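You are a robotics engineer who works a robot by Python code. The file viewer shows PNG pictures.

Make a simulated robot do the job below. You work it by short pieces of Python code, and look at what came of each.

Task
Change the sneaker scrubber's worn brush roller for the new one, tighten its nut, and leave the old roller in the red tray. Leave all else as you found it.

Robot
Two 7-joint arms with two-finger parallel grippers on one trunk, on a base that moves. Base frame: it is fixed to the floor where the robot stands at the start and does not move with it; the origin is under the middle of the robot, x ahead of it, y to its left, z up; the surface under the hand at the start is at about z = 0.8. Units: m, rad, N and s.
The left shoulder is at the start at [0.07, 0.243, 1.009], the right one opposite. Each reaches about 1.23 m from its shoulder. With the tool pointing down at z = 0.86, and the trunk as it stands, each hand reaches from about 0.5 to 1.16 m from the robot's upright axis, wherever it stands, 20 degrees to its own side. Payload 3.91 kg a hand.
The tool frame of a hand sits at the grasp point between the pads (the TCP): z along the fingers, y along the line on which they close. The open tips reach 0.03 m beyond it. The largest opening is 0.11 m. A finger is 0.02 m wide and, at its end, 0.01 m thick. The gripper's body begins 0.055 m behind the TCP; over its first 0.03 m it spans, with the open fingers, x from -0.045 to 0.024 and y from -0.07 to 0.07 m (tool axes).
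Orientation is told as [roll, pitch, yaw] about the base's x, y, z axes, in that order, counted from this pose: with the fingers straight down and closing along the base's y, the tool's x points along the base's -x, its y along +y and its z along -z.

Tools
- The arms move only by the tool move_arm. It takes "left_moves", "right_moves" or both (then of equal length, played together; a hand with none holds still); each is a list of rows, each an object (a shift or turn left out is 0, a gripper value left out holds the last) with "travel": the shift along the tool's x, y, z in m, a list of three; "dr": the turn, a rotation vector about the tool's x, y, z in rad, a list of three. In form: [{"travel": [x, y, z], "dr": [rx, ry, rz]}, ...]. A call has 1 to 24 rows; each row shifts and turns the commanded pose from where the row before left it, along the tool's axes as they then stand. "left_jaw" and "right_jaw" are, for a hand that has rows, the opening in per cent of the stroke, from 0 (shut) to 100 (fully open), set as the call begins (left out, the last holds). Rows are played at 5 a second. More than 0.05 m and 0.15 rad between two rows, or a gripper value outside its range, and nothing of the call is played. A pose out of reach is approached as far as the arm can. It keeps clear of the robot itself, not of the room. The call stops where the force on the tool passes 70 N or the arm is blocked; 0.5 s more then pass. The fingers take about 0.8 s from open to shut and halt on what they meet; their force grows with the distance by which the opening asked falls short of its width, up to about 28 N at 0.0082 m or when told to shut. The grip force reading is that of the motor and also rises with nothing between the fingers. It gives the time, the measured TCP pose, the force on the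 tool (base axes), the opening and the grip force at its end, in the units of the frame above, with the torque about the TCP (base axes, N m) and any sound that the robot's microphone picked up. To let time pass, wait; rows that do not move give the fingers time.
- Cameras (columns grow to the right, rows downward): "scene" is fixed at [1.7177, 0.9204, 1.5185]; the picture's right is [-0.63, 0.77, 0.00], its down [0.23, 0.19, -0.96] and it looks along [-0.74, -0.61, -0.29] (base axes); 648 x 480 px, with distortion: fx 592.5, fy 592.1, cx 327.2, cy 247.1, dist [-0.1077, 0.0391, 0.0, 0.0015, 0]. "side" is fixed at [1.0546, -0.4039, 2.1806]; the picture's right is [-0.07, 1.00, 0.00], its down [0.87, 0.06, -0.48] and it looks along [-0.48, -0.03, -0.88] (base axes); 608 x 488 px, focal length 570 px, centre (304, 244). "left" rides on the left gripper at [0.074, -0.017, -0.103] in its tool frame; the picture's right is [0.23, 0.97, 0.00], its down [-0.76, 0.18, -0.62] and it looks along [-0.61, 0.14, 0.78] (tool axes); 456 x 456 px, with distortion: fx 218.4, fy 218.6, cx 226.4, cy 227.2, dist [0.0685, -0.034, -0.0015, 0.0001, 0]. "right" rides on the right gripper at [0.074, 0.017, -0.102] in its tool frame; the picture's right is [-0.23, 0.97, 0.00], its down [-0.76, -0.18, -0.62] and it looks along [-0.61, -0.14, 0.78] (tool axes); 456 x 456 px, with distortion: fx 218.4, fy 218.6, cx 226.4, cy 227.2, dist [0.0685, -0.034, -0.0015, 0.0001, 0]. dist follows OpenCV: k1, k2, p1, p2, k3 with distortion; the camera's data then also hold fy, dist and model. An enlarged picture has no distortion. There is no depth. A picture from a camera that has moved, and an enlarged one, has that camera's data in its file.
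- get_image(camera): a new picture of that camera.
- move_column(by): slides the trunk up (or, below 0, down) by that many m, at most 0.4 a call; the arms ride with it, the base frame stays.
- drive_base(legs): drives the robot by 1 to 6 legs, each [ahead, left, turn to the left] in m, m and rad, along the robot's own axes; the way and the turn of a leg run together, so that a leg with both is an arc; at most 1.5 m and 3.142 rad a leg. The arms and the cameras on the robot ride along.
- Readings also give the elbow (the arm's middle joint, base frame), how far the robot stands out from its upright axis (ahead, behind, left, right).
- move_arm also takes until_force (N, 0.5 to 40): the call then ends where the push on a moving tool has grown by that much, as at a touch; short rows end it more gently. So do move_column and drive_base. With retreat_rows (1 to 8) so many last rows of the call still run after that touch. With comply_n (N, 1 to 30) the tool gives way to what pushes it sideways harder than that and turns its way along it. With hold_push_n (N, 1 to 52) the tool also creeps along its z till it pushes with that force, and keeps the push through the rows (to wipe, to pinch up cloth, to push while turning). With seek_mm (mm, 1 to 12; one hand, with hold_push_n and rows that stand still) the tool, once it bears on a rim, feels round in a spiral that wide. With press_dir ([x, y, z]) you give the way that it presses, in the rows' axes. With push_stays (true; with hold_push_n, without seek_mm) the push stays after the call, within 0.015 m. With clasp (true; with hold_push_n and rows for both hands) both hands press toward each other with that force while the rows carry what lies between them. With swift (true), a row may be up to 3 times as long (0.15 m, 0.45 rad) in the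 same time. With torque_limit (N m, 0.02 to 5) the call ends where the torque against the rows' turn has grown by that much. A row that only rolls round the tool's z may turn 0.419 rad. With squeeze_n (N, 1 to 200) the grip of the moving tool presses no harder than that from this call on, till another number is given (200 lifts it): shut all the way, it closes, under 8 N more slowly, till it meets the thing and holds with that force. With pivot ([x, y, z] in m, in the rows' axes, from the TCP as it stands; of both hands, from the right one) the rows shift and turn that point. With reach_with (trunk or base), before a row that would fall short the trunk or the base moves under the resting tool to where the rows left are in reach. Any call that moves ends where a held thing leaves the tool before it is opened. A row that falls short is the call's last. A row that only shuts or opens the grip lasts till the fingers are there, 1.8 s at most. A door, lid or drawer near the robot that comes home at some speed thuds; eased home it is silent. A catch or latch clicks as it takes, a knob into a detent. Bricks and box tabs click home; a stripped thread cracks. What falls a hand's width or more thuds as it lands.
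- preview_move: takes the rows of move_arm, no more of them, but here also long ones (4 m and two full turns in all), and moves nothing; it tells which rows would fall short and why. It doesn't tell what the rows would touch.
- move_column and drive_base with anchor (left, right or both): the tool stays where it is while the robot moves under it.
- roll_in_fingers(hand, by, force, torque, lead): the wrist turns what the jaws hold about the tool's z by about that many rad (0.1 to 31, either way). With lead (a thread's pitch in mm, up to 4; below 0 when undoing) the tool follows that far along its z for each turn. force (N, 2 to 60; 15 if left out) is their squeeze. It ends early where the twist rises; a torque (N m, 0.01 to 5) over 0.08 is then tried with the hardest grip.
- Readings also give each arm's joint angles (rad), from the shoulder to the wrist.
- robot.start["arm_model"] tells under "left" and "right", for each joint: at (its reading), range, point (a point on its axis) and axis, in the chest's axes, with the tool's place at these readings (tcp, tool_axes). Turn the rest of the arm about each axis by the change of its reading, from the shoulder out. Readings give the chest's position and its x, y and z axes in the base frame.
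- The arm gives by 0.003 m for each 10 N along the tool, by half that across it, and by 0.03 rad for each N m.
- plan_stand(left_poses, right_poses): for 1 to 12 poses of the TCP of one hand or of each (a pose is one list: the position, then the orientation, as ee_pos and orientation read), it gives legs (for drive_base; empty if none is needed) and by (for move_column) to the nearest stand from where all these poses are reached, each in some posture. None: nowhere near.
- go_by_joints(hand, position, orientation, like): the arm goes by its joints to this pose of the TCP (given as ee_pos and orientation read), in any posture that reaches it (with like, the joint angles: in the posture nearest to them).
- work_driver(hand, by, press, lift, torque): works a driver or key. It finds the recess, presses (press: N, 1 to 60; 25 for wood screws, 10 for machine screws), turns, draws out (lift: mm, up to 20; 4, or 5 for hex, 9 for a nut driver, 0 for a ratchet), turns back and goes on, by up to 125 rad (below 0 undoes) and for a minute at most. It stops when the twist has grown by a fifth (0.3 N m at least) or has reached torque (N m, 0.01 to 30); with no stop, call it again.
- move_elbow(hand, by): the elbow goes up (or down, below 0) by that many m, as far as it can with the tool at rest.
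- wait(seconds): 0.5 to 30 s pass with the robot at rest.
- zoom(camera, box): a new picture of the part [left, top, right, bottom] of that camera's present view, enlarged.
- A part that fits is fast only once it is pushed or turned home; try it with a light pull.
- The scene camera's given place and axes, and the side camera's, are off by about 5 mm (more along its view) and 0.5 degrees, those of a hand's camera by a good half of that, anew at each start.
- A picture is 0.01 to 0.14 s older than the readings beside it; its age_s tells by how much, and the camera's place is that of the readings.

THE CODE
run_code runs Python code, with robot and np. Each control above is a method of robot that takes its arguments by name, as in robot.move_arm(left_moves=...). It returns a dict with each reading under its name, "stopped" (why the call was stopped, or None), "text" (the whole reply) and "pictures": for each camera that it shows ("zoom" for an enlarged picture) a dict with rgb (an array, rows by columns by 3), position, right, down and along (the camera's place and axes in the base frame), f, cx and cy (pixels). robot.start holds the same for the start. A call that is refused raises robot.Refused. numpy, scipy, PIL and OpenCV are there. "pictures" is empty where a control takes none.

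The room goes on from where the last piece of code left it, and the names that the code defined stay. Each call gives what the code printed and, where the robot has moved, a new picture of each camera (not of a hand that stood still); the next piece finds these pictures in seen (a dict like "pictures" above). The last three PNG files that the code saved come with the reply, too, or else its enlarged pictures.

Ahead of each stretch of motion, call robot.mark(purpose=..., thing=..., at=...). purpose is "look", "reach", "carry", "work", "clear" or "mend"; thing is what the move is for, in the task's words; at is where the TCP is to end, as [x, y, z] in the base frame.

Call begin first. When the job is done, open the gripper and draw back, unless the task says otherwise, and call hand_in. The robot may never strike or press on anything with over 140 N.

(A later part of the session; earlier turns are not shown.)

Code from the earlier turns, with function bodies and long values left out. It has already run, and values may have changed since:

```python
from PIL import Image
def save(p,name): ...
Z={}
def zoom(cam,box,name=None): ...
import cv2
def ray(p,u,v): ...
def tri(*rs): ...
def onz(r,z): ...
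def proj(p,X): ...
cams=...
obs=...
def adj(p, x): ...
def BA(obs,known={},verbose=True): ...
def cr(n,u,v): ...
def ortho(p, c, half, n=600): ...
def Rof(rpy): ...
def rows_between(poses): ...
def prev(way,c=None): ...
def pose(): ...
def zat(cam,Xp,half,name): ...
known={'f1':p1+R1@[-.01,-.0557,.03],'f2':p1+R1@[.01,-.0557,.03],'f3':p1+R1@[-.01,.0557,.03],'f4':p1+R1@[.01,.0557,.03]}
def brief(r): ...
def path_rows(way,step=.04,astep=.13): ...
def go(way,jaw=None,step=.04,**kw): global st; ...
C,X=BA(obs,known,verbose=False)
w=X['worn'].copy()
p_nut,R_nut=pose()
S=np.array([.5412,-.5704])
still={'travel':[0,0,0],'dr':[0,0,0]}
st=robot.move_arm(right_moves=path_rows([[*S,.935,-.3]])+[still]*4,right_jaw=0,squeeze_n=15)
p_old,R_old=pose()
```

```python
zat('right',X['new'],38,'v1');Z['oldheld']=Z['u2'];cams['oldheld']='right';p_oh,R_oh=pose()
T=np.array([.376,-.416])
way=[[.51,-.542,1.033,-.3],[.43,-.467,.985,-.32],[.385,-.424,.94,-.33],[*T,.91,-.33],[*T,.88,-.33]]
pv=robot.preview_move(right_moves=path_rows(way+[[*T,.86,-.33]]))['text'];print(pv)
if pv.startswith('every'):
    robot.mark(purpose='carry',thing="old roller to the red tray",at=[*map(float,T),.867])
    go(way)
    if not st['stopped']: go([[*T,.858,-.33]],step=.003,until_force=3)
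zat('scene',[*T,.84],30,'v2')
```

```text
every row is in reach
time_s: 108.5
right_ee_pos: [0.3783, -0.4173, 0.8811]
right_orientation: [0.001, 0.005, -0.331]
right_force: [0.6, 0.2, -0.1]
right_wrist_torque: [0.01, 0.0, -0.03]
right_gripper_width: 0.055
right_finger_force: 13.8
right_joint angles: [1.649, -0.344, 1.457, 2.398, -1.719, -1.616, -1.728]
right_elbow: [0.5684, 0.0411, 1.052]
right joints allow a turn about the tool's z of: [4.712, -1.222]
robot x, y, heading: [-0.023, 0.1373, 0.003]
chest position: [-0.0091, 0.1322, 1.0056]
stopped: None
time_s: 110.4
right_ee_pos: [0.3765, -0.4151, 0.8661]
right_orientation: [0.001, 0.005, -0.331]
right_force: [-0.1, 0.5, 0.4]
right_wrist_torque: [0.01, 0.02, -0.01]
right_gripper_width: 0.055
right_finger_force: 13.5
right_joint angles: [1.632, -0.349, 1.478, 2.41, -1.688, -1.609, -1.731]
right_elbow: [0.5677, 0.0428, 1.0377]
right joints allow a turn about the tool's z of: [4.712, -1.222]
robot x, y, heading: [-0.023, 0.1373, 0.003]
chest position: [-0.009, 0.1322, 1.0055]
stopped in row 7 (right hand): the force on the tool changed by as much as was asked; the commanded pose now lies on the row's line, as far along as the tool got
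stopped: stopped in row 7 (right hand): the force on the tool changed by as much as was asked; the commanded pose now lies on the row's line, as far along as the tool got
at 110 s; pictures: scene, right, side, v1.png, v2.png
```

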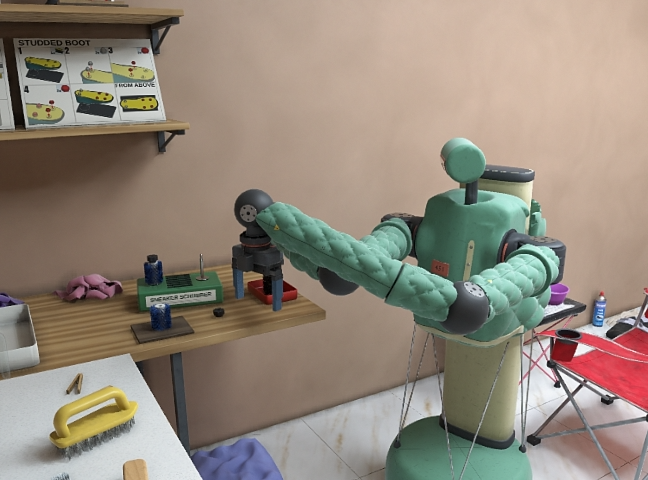

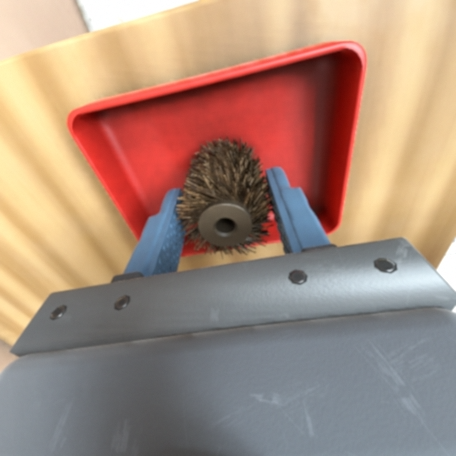

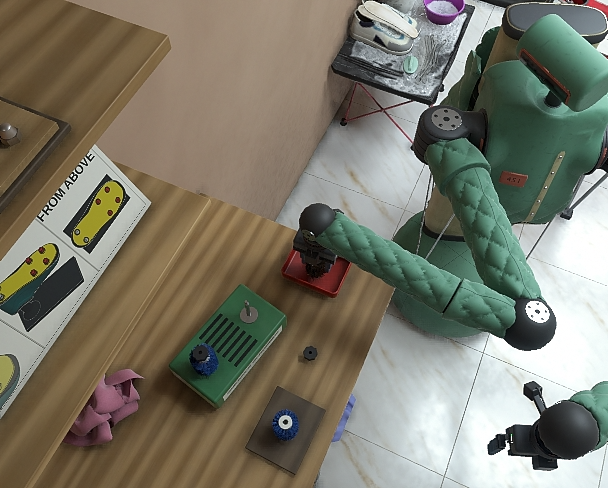

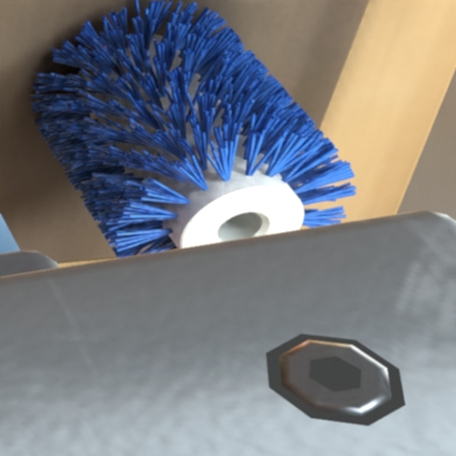

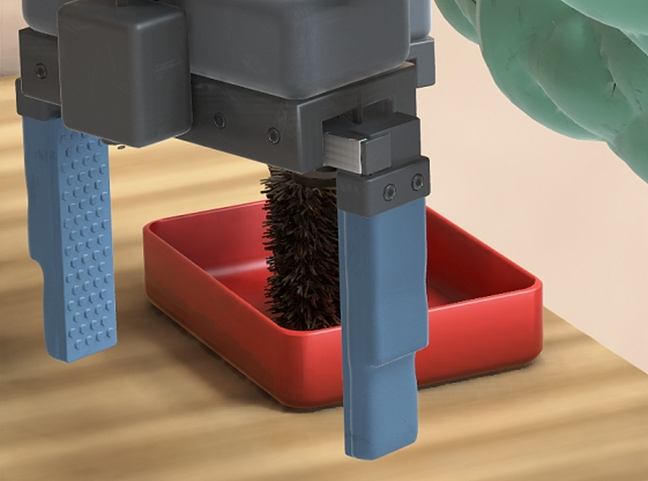

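```python
obs['nutT']=[('u4',332.5,250),('u5',308,249)];obs['new']+=[('v1',243,227)]
obs['stud']=[('t2',333,211),('t3',305,232)]
C,X=BA(obs,known,verbose=False);print(X['nutT'],p_nut+R_nut@[.001,.0005,.0172],X['new'],X['stud'],C['right'])
N=X['new'][:2].copy()
p,R=pose()
robot.mark(purpose='clear',thing="old roller",at=[float(p[0]),float(p[1]),.925])
st=robot.move_arm(right_moves=[still]*3+path_rows([[p[0],p[1],.925,-.33,.02]]),right_jaw=80)
robot.mark(purpose='reach',thing="new brush roller",at=[*map(float,N),.87])
go([[.41,-.418,.945,-.33],[.75,-.456,.945,-.3,.045],[*N,.92,-.3,.025]])
zat('right',X['new'],70,'w1');zat('scene',X['new'],26,'w2')
```

```text
[ 0.6073 -0.4154  0.8191] [ 0.6065 -0.4154  0.8201] [ 0.79   -0.4597  0.8778] [ 0.5412 -0.5704  0.9548] [ 0.0018 -0.0018  0.0019 -0.0068 -0.0042  0.0051]
time_s: 115.8
right_ee_pos: [0.7883, -0.4569, 0.9236]
right_orientation: [0.003, -0.001, -0.3]
right_force: [0.6, -0.2, -1.2]
right_wrist_torque: [0.01, -0.02, 0.03]
right_gripper_width: 0.0879
right_finger_force: 0.1
right_joint angles: [1.651, -0.267, 1.459, 1.501, -1.627, -1.703, -0.939]
right_elbow: [0.5793, 0.0011, 1.0526]
right joints allow a turn about the tool's z of: [3.84, -2.094]
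robot x, y, heading: [-0.023, 0.1373, 0.003]
chest position: [-0.0099, 0.1328, 1.0052]
stopped: None
at 116 s; pictures: scene, right, side, w1.png, w2.png
```

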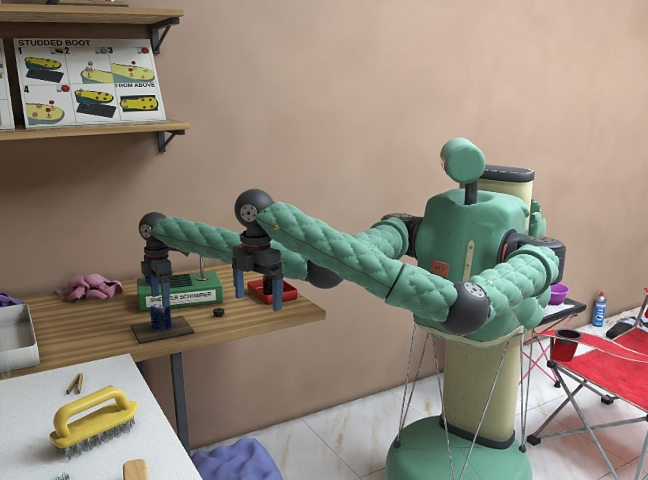

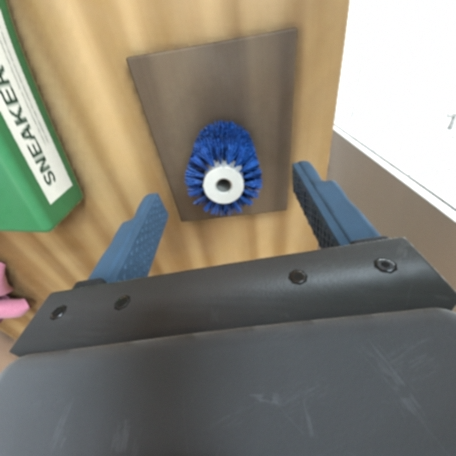

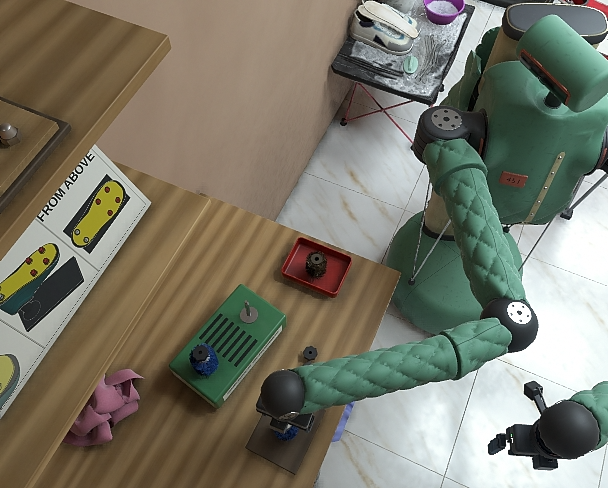

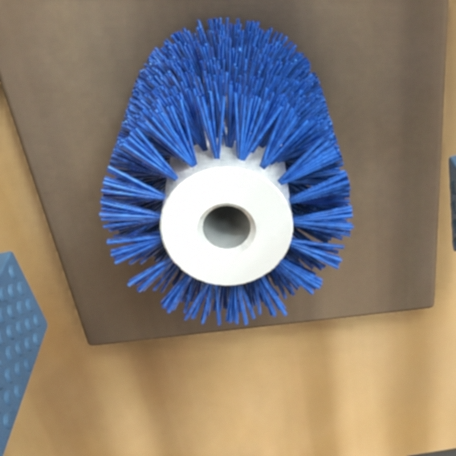

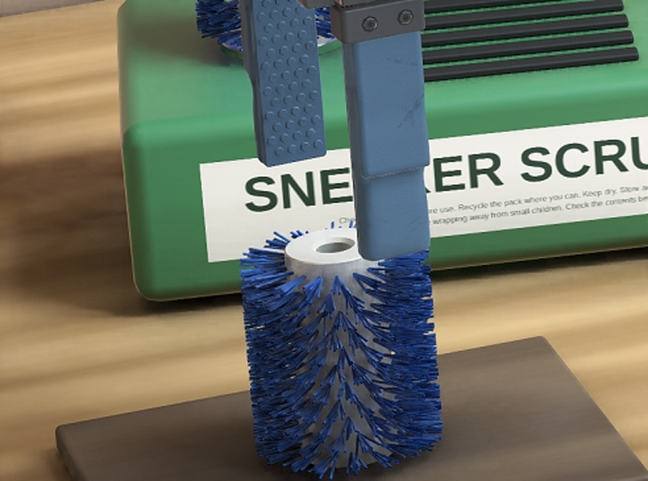

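```python
nn=tri(cr('w1',228,227),cr('w2',332,246));print(nn)
N=(nn[0][:2]+N)/2
go([[*N,.870,-.3]],step=.018)
zat('right',X['new'],70,'w1');zat('scene',X['new'],26,'w2')
```

```text
(array([ 0.7906, -0.4588,  0.8775]), [0.0006, 0.0006])
time_s: 117.0
right_ee_pos: [0.7921, -0.461, 0.8673]
right_orientation: [0.003, -0.003, -0.298]
right_force: [-0.5, 0.3, 0.5]
right_wrist_torque: [0.01, 0.0, -0.01]
right_gripper_width: 0.0879
right_finger_force: 0.1
right_joint angles: [1.618, -0.265, 1.503, 1.501, -1.597, -1.648, -0.937]
right_elbow: [0.5812, 0.0004, 1.0252]
right joints allow a turn about the tool's z of: [3.84, -2.094]
robot x, y, heading: [-0.023, 0.1373, 0.003]
chest position: [-0.009, 0.1321, 0.9981]
stopped: None
at 117 s; pictures: scene, right, side, w1.png, w2.png
```

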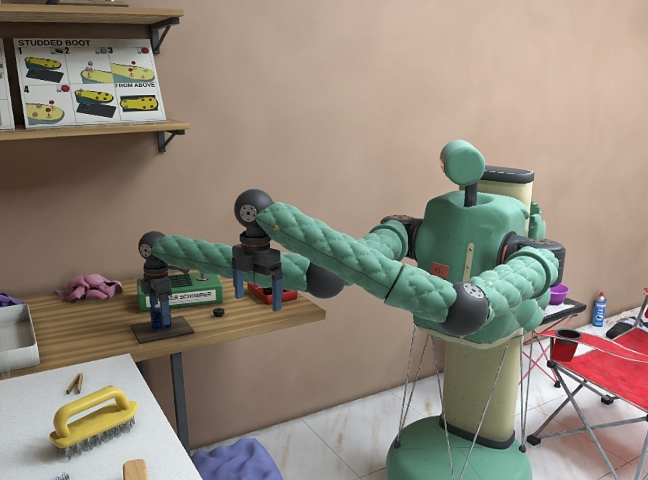

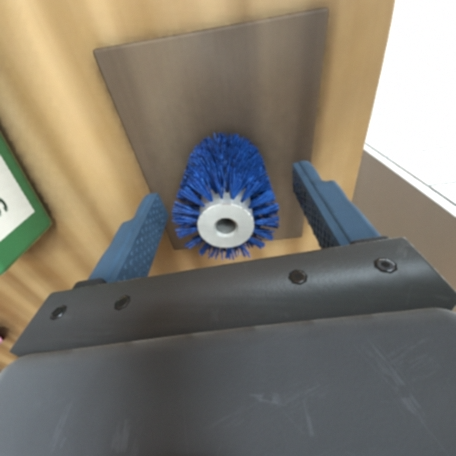

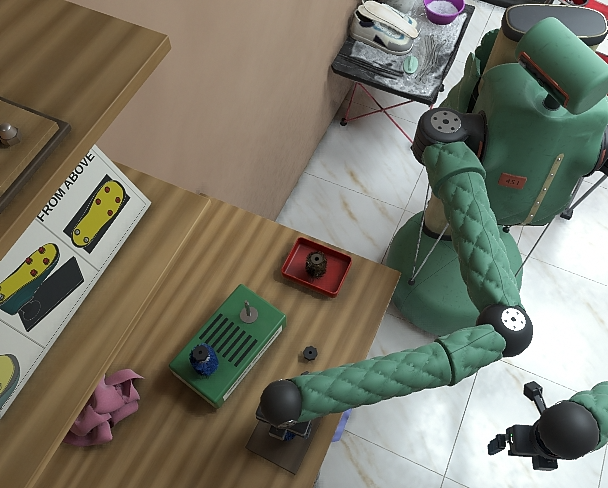

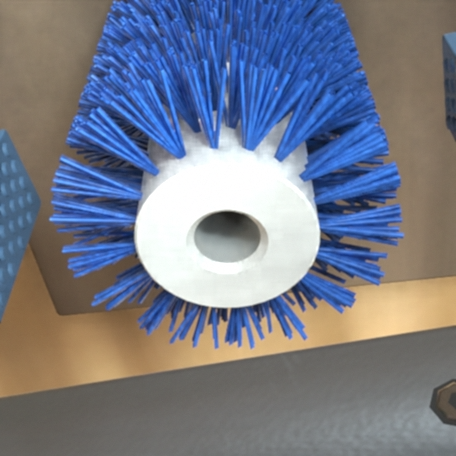

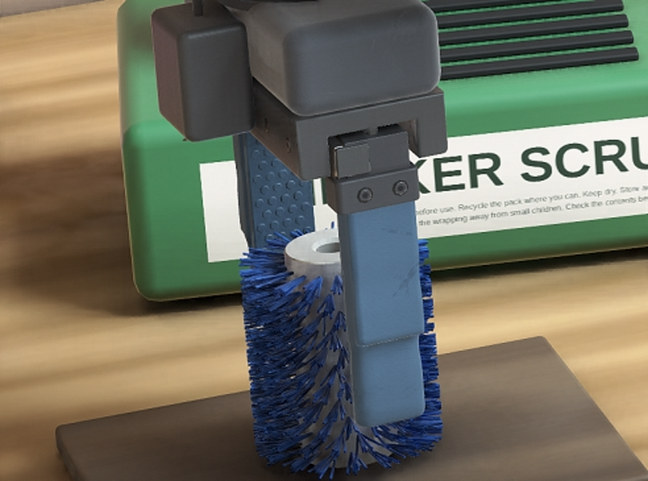

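```python
st=robot.move_arm(right_moves=[still]*6,right_jaw=0,squeeze_n=15);brief(st)
p_new,R_new=pose()
if .045<st['right_gripper_width']<.065:
    robot.mark(purpose='carry',thing="new brush roller",at=[*map(float,S),.933])
    go([[p_new[0],p_new[1],.895,-.3,.015],[.76,-.468,.96,-.3],[.66,-.51,1.025,-.3],[.57,-.557,1.04,-.3],[*S,1.035,-.3,.02],[*S,1.026,-.3]])
zat('right',[*S,1.03],70,'x1');zat('scene',[*S,.99],30,'x2');zat('side',[*S,.96],36,'x3')
```

```text
time_s: 119.8
right_ee_pos: [0.7921, -0.4608, 0.8675]
right_orientation: [-0.001, -0.006, -0.3]
right_force: [0.7, -0.1, 0.9]
right_mean force: [0.0, 0.07, 0.15]
right_wrist_torque: [0.03, 0.01, 0.01]
right_gripper_width: 0.0562
right_finger_force: 13.7
right_joint angles: [1.614, -0.267, 1.501, 1.503, -1.592, -1.644, -0.935]
right_elbow: [0.579, -0.0002, 1.0245]
right joints allow a turn about the tool's z of: [3.84, -2.094]
robot x, y, heading: [-0.023, 0.1373, 0.003]
chest position: [-0.0088, 0.1319, 0.9995]
stopped: None
time_s: 123.0
right_ee_pos: [0.542, -0.5741, 1.0274]
right_orientation: [-0.001, 0.004, -0.299]
right_force: [0.1, -0.1, -1.1]
right_wrist_torque: [-0.02, 0.01, 0.0]
right_gripper_width: 0.0562
right_finger_force: 13.9
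right_joint angles: [1.791, -0.117, 1.363, 1.815, -1.834, -1.738, -1.442]
right_elbow: [0.5741, -0.0781, 1.1317]
right joints allow a turn about the tool's z of: [4.363, -2.269]
robot x, y, heading: [-0.023, 0.1373, 0.003]
chest position: [-0.0091, 0.132, 1.006]
stopped: None
at 123 s; pictures: scene, right, side, x1.png, x2.png, x3.png
```

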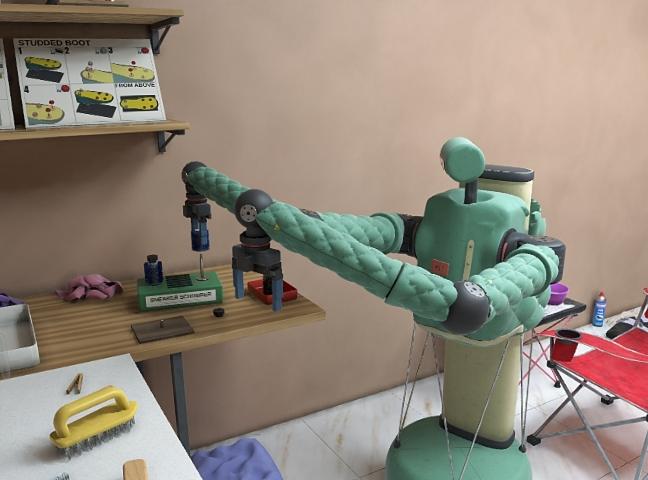

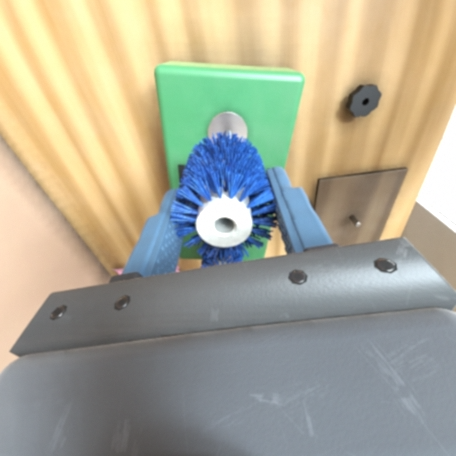

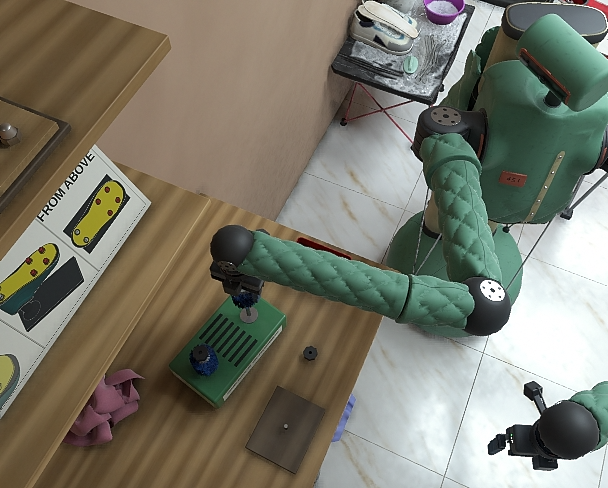

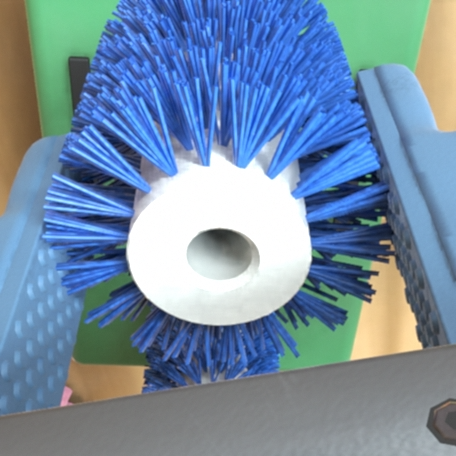

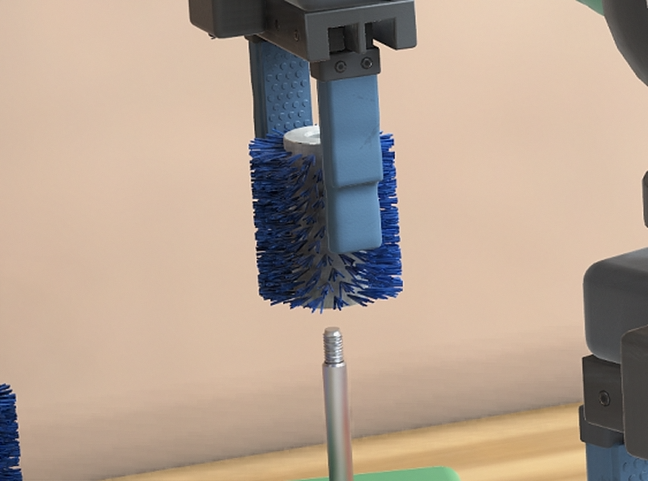

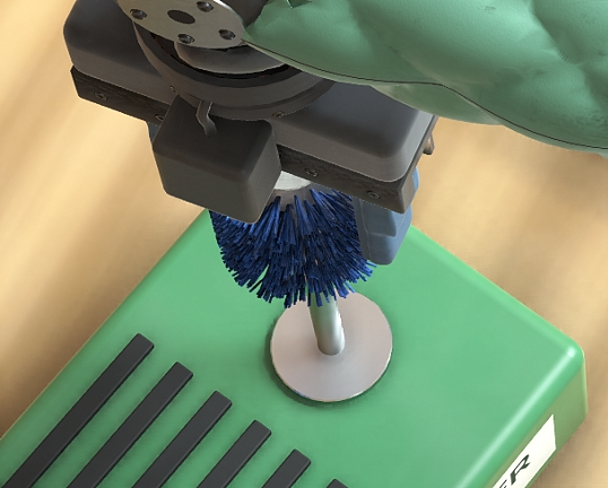

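```python
p,R=pose()
top=onz(cr('x1',220,255),p[2]+.0100);print('new top',top,R.T@(top-p))
to=onz(cr('oldheld',225,358),p_oh[2]+.0057);print('old top',to,R_oh.T@(to-p_oh))
print('old at grip',p_old+R_old@(R_oh.T@(to-p_oh)))
bot=top+R@[0,0,.07];print('bot',bot,'stud',X['stud'])
q=adj(Z['x2'],C['scene']);print(proj(q,top),proj(q,bot),proj(q,X['stud']),proj(q,[*S,bot[2]]))
zoom('side',[160,280,340,480],'b2')
zat('scene',[*S,.975],20,'x4')
```

```text
new top [ 0.5397 -0.5698  1.0374] [ 0.0035  0.0035 -0.01  ]
old top [ 0.5416 -0.5699  1.0402] [-0.0004  0.0017 -0.0057]
old at grip [ 0.5423 -0.5681  0.9426]
bot [ 0.5394 -0.5697  0.9674] stud [ 0.5412 -0.5704  0.9548]
[324.3499 134.9196] [334.288  299.4263] [331.5666 329.2517] [329.8445 300.0701]
at 123 s; pictures: b2.png, x4.png
```

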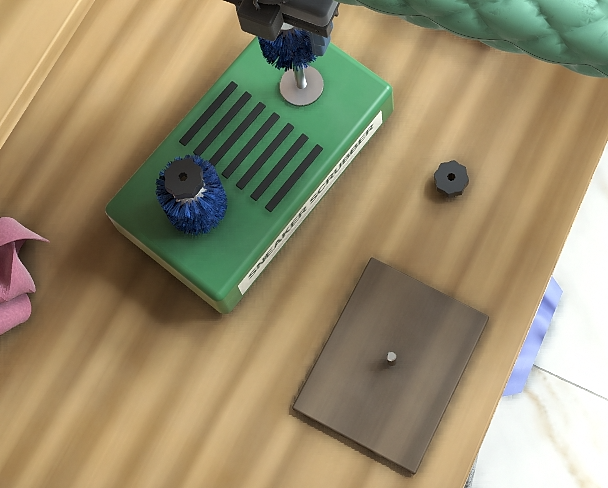

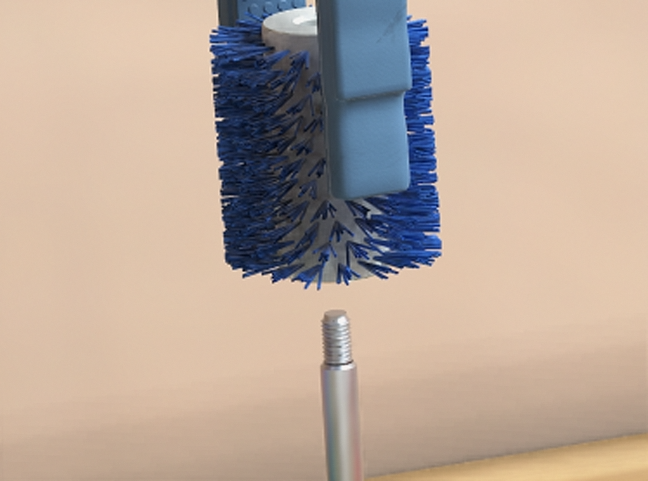

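```python
zat('side',[*S,.99],22,'x5')
def circ(img,q,c,r,col):
    for t in np.linspace(0,2*np.pi,60):
        u=proj(q,np.array(c)+[r*np.cos(t),r*np.sin(t),0]);cv2.circle(img,(int(round(u[0])),int(round(u[1]))),1,col,-1)
cand=[.539,-.5728];out=[]
for nm in('x5','x4'):
    img=np.ascontiguousarray(Z[nm]['rgb']).astype('uint8').copy();q=adj(Z[nm],C[cams[nm]])
    circ(img,q,[*cand,1.0374],.0155,(255,0,0));circ(img,q,[*cand,.972],.0305,(255,255,0));circ(img,q,[*cand,1.033],.0305,(255,255,0));circ(img,q,[*S,.8726],.0225,(255,0,0))
    out.append(img[:480])
Image.fromarray(np.hstack(out)).save('o.png')
```

```text
at 123 s; pictures: x5.png, o.png
```

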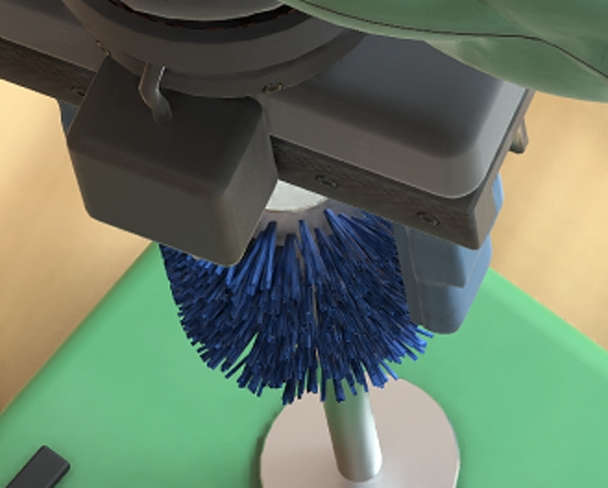

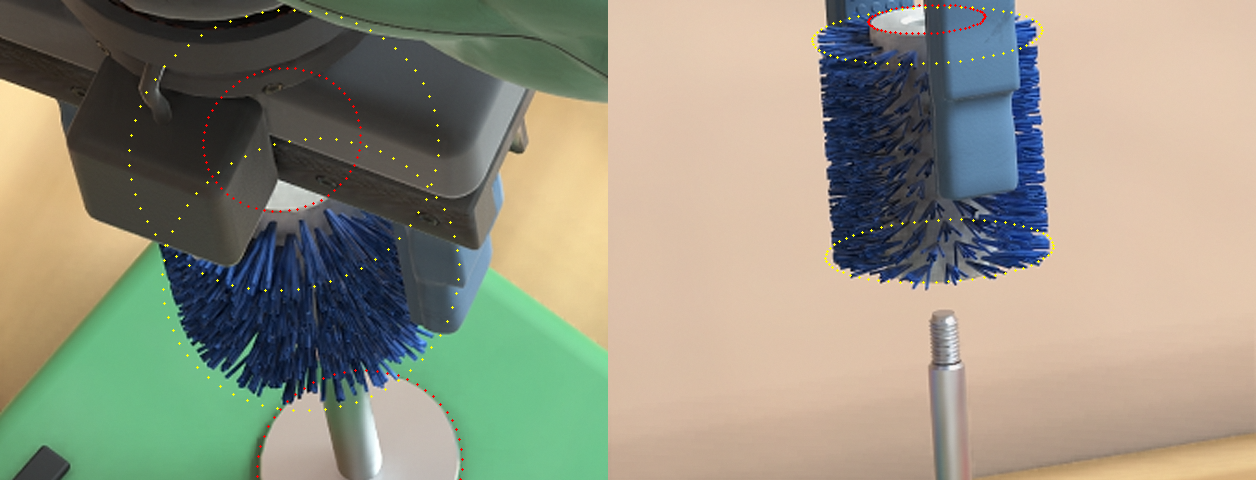

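```python
p,R=pose()
G=p[:2]+S-np.array([.539,-.5726]);print(G)
go([[*G,1.018,-.3]],step=.004)
p,R=pose();print('err',p[:2]-G)
if np.linalg.norm(p[:2]-G)<.0016:
    go([[*G,1.008,-.3,.003],[*G,.99,-.3,.004]],until_force=6)
zat('scene',[*S,.96],26,'x4');zat('right',[*S,1.0],70,'x1')
```

```text
[ 0.5442 -0.5719]
time_s: 124.0
right_ee_pos: [0.5448, -0.5691, 1.0186]
right_orientation: [-0.001, 0.004, -0.299]
right_force: [0.1, 0.4, -0.7]
right_wrist_torque: [-0.01, -0.01, -0.01]
right_gripper_width: 0.0562
right_finger_force: 13.4
right_joint angles: [1.78, -0.124, 1.37, 1.822, -1.824, -1.731, -1.438]
right_elbow: [0.5784, -0.0742, 1.1248]
right joints allow a turn about the tool's z of: [4.363, -2.269]
robot x, y, heading: [-0.023, 0.1373, 0.003]
chest position: [-0.0092, 0.132, 1.006]
stopped: None
err [0.0006 0.0028]
at 124 s; pictures: scene, right, side, x4.png, x1.png
```

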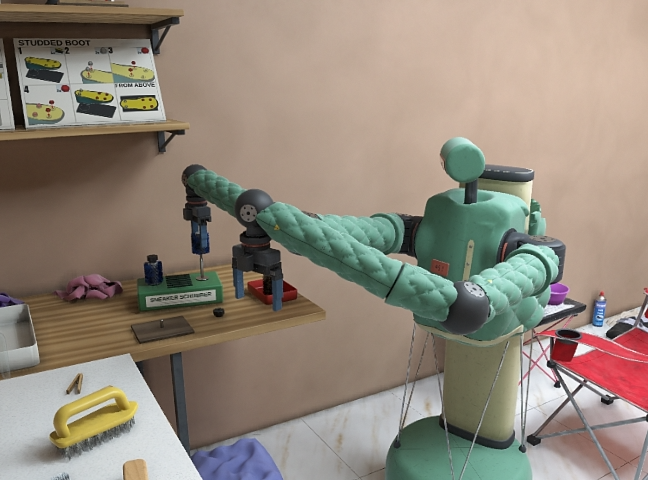

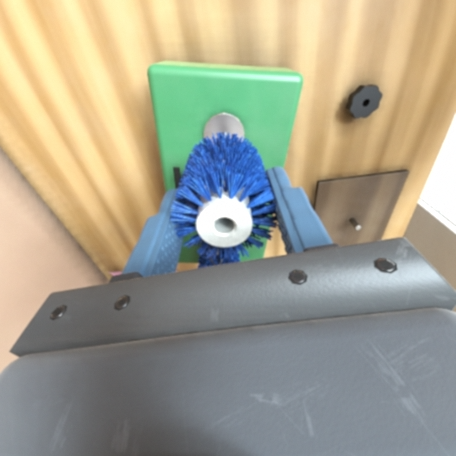

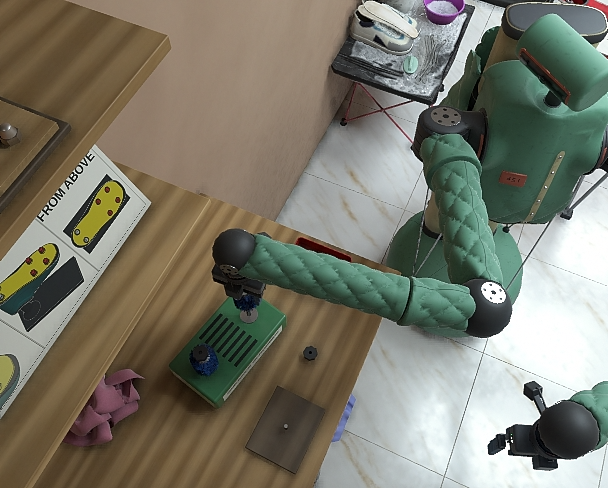

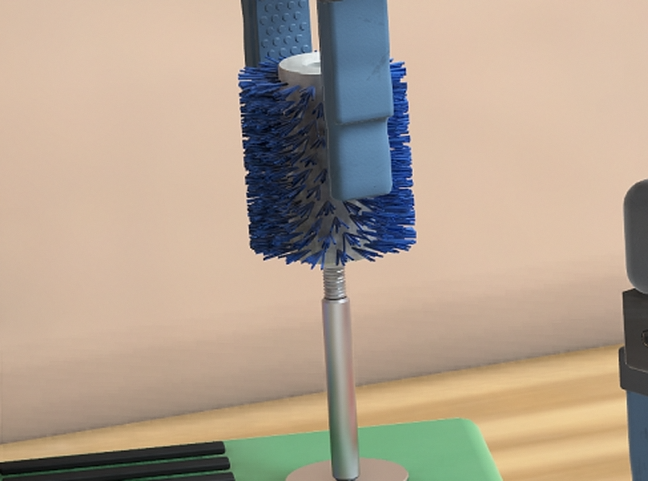

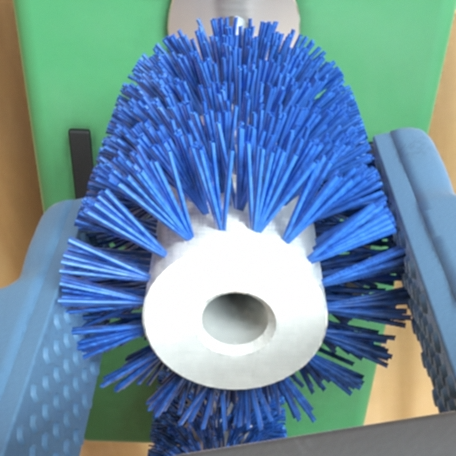

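```python
zat('side',[*S,.99],22,'x6');zat('scene',[*S,.99],30,'x7')
def match(a,b,box):
    l,t,r_,bt=box
    A=cv2.cvtColor(np.asarray(Z[a]['rgb']).astype('uint8'),cv2.COLOR_RGB2GRAY);B=cv2.cvtColor(np.asarray(Z[b]['rgb']).astype('uint8'),cv2.COLOR_RGB2GRAY)
    m=cv2.matchTemplate(B,A[t:bt,l:r_],cv2.TM_CCOEFF_NORMED);_,mx,_,loc=cv2.minMaxLoc(m)
    return np.array([loc[0]-l,loc[1]-t]),mx
d1,m1=match('x5','x6',(230,200,380,340));d2,m2=match('x2','x7',(260,150,390,290));print(d1,m1,d2,m2)
c0=np.array([.539,-.5726,1.0])
u1=proj(adj(Z['x5'],C['side']),c0)+d1;u2=proj(adj(Z['x2'],C['scene']),c0)+d2
print(tri(cr('x6',*u1),cr('x7',*u2)),S)
out=[]
for nm in('x6','x4'):
    img=np.ascontiguousarray(Z[nm]['rgb']).astype('uint8').copy();q=adj(Z[nm],C[cams[nm]])
    circ(img,q,[*S,1.028],.0155,(255,0,0));circ(img,q,[*S,.9626],.0295,(255,255,0))
    out.append(img[:480])
Image.fromarray(np.hstack(out)).save('o.png')
```

```text
[18 32] 0.9289697408676147 [ 1 24] 0.95670086145401
(array([ 0.5419, -0.5693,  0.9911]), [0.0, 0.0]) [ 0.5412 -0.5704]
at 124 s; pictures: x6.png, x7.png, o.png
```

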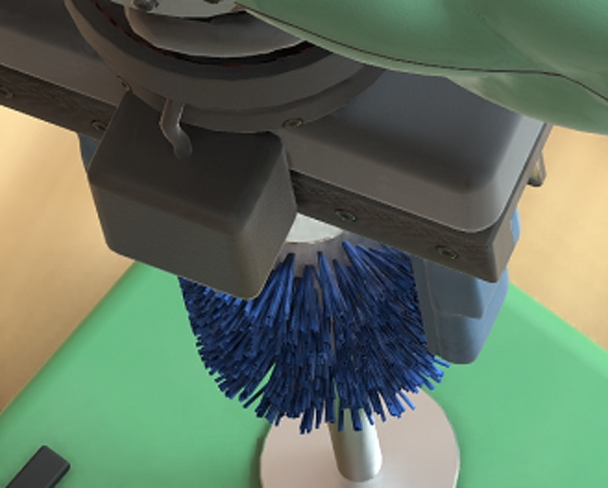

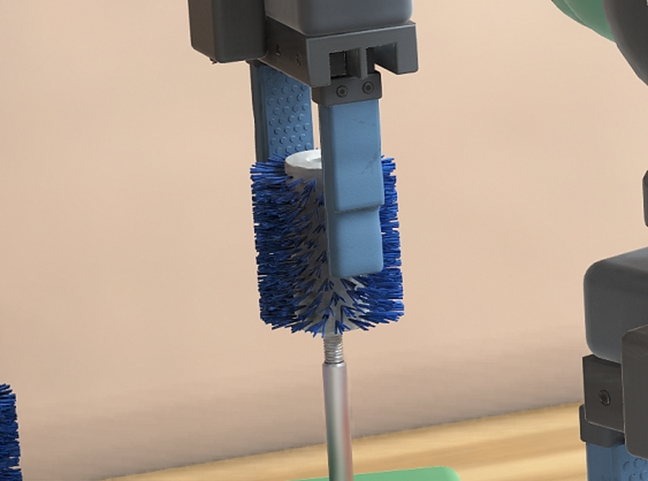

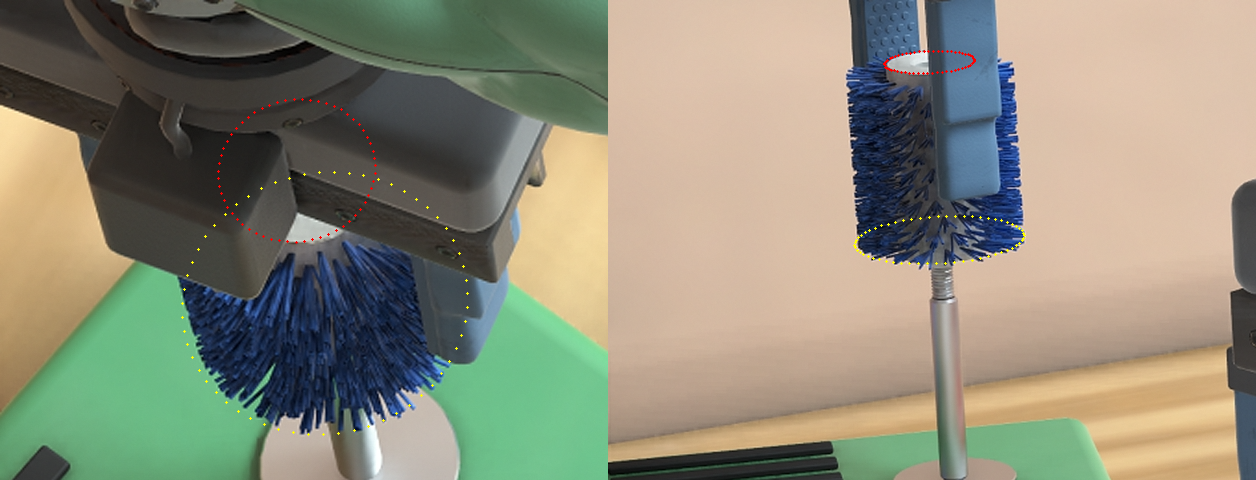

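```python
def rel(ds,yaw):
    Rn=Rof([0,0,yaw]);return [{'travel':[float(v) for v in Rn.T@np.array(d,float)],'dr':[0,0,0]} for d in ds]
robot.mark(purpose='carry',thing="new brush roller onto the spindle",at=[.544,-.571,.933])
st=robot.move_arm(right_moves=rel([[-.0003,-.0005,-.002]]+[[0,0,-.003]]*6+[[0,0,-.005]]*12+[[0,0,-.0025]]*4,-.3),until_force=7);brief(st)
zat('scene',[*S,.93],26,'x4');zat('right',[*S,.94],70,'x1')
```

```text
time_s: 126.3
right_ee_pos: [0.5438, -0.5702, 0.9988]
right_orientation: [-0.009, -0.001, -0.298]
right_force: [0.8, -3.7, -1.8]
right_wrist_torque: [-0.14, -0.06, -0.01]
right_gripper_width: 0.0562
right_finger_force: 13.9
right_joint angles: [1.756, -0.129, 1.382, 1.841, -1.796, -1.712, -1.445]
right_elbow: [0.5804, -0.0743, 1.1155]
right joints allow a turn about the tool's z of: [4.363, -2.269]
robot x, y, heading: [-0.023, 0.1373, 0.003]
chest position: [-0.009, 0.1317, 1.006]
stopped in row 9 (right hand): the force on the tool changed by as much as was asked; the commanded pose now lies on the row's line, as far along as the tool got
stopped: stopped in row 9 (right hand): the force on the tool changed by as much as was asked; the commanded pose now lies on the row's line, as far along as the tool got
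at 126 s; pictures: scene, right, side, x4.png, x1.png
```

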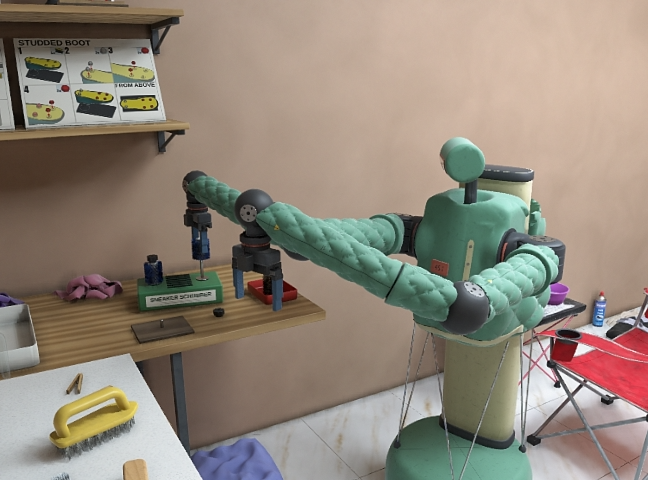

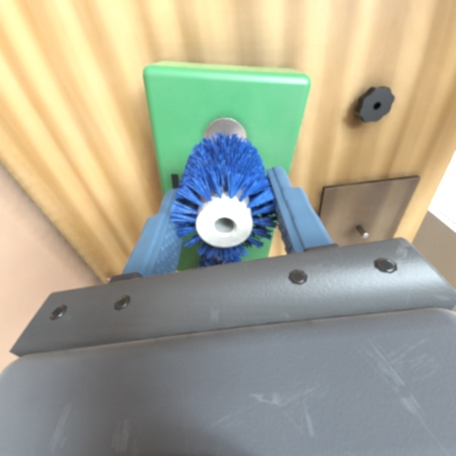

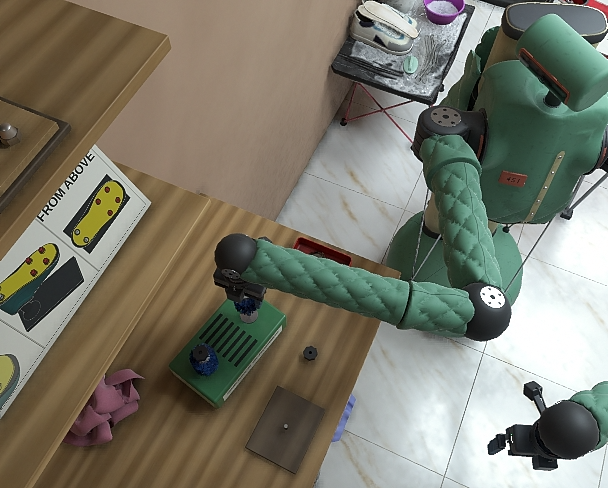

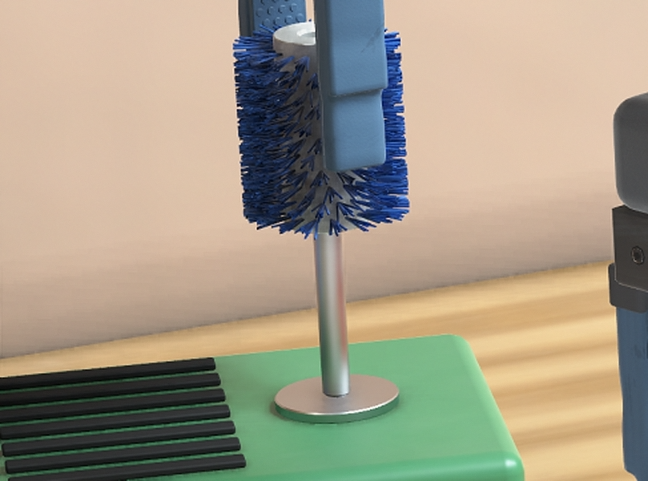

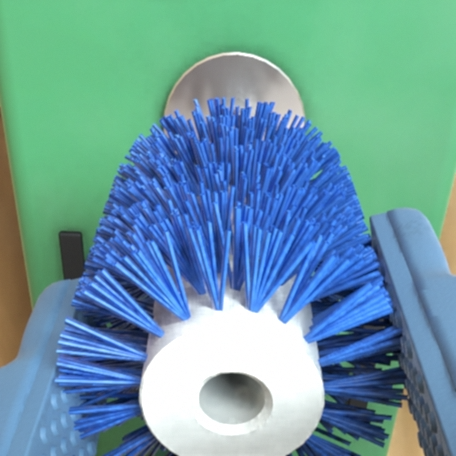

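```python
st=robot.move_arm(right_moves=rel([[.0002,-.0008,-.002]]+[[0,0,-.005]]*12+[[0,0,-.0025]]*4,-.3),until_force=10);brief(st)
zat('scene',[*S,.92],26,'x4');zat('right',[*S,.94],70,'x1')
```

```text
time_s: 130.4
right_ee_pos: [0.5444, -0.5702, 0.9327]
right_orientation: [0.0, -0.003, -0.3]
right_force: [-0.4, -1.6, 0.6]
right_wrist_torque: [0.04, -0.04, 0.01]
right_gripper_width: 0.0562
right_finger_force: 13.8
right_joint angles: [1.689, -0.131, 1.443, 1.874, -1.712, -1.67, -1.457]
right_elbow: [0.5835, -0.0701, 1.0758]
right joints allow a turn about the tool's z of: [4.363, -1.571]
robot x, y, heading: [-0.023, 0.1373, 0.003]
chest position: [-0.0094, 0.132, 1.0059]
stopped in row 17 (right hand): the force on the tool changed by as much as was asked; the commanded pose now lies on the row's line, as far along as the tool got
stopped: stopped in row 17 (right hand): the force on the tool changed by as much as was asked; the commanded pose now lies on the row's line, as far along as the tool got
at 130 s; pictures: scene, right, side, x4.png, x1.png
```

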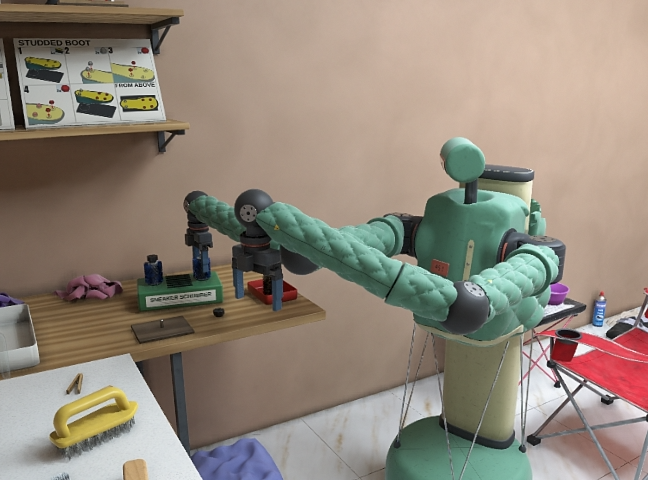

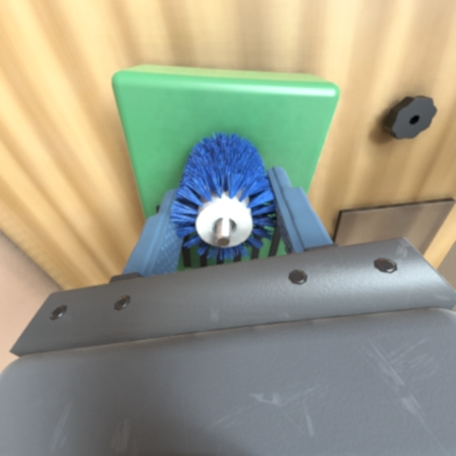

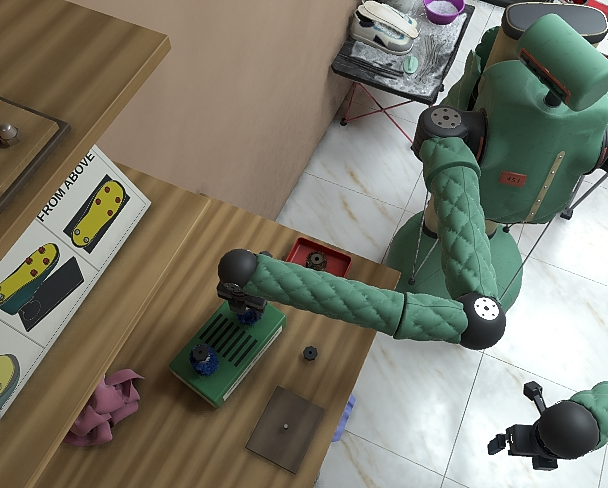

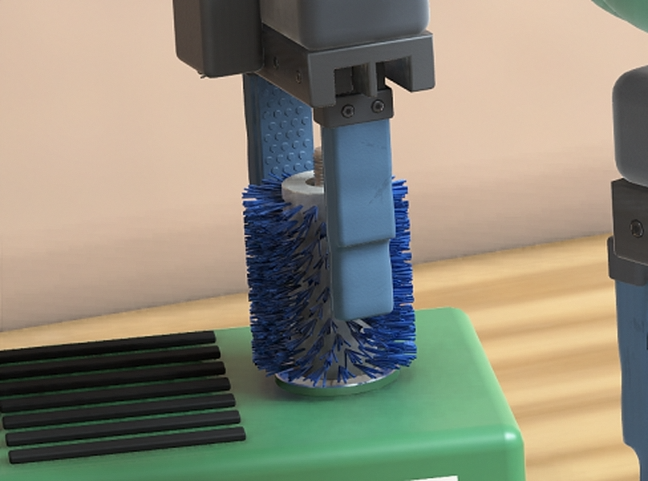

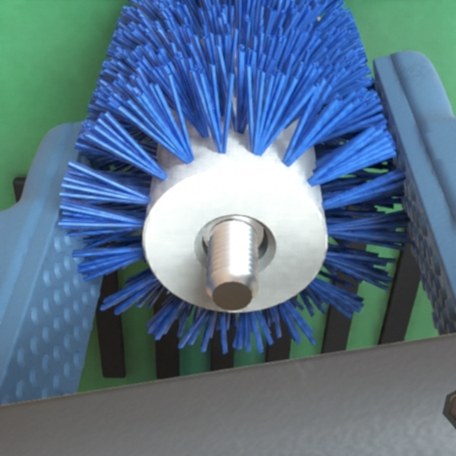

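```python
p,R=pose()
robot.mark(purpose='clear',thing="new brush roller",at=[float(p[0]),float(p[1]),1.0])
st=robot.move_arm(right_moves=[still]*3+rel([[0,0,.017],[0,0,.025],[0,0,.025]],-.3),right_jaw=76)
NP=np.array([.6073,-.4154])
robot.mark(purpose='reach',thing="nut",at=[*map(float,NP),.8375])
go([[.553,-.545,1.008,-.22],[.585,-.47,.995,.05],[.603,-.425,.94,.22],[*NP,.88,.3],[*NP,.8375,.3,.016]],jaw=52)
zat('scene',[*NP,.82],24,'y1');zat('right',[*NP,.82],70,'y2');zat('side',w-[0,0,.02],30,'y3')
```

```text
time_s: 137.4
right_ee_pos: [0.609, -0.4142, 0.8361]
right_orientation: [-0.001, 0.004, 0.297]
right_force: [-0.1, 0.3, 0.1]
right_wrist_torque: [0.01, 0.0, 0.01]
right_gripper_width: 0.0586
right_finger_force: 0.1
right_joint angles: [2.253, -0.211, 2.265, 1.995, -2.094, -0.902, -1.656]
right_elbow: [0.4798, -0.0216, 1.3274]
right joints allow a turn about the tool's z of: [2.618, -1.745]
robot x, y, heading: [-0.023, 0.1373, 0.003]
chest position: [-0.0089, 0.1324, 1.007]
stopped: None
at 137 s; pictures: scene, right, side, y1.png, y2.png, y3.png
```

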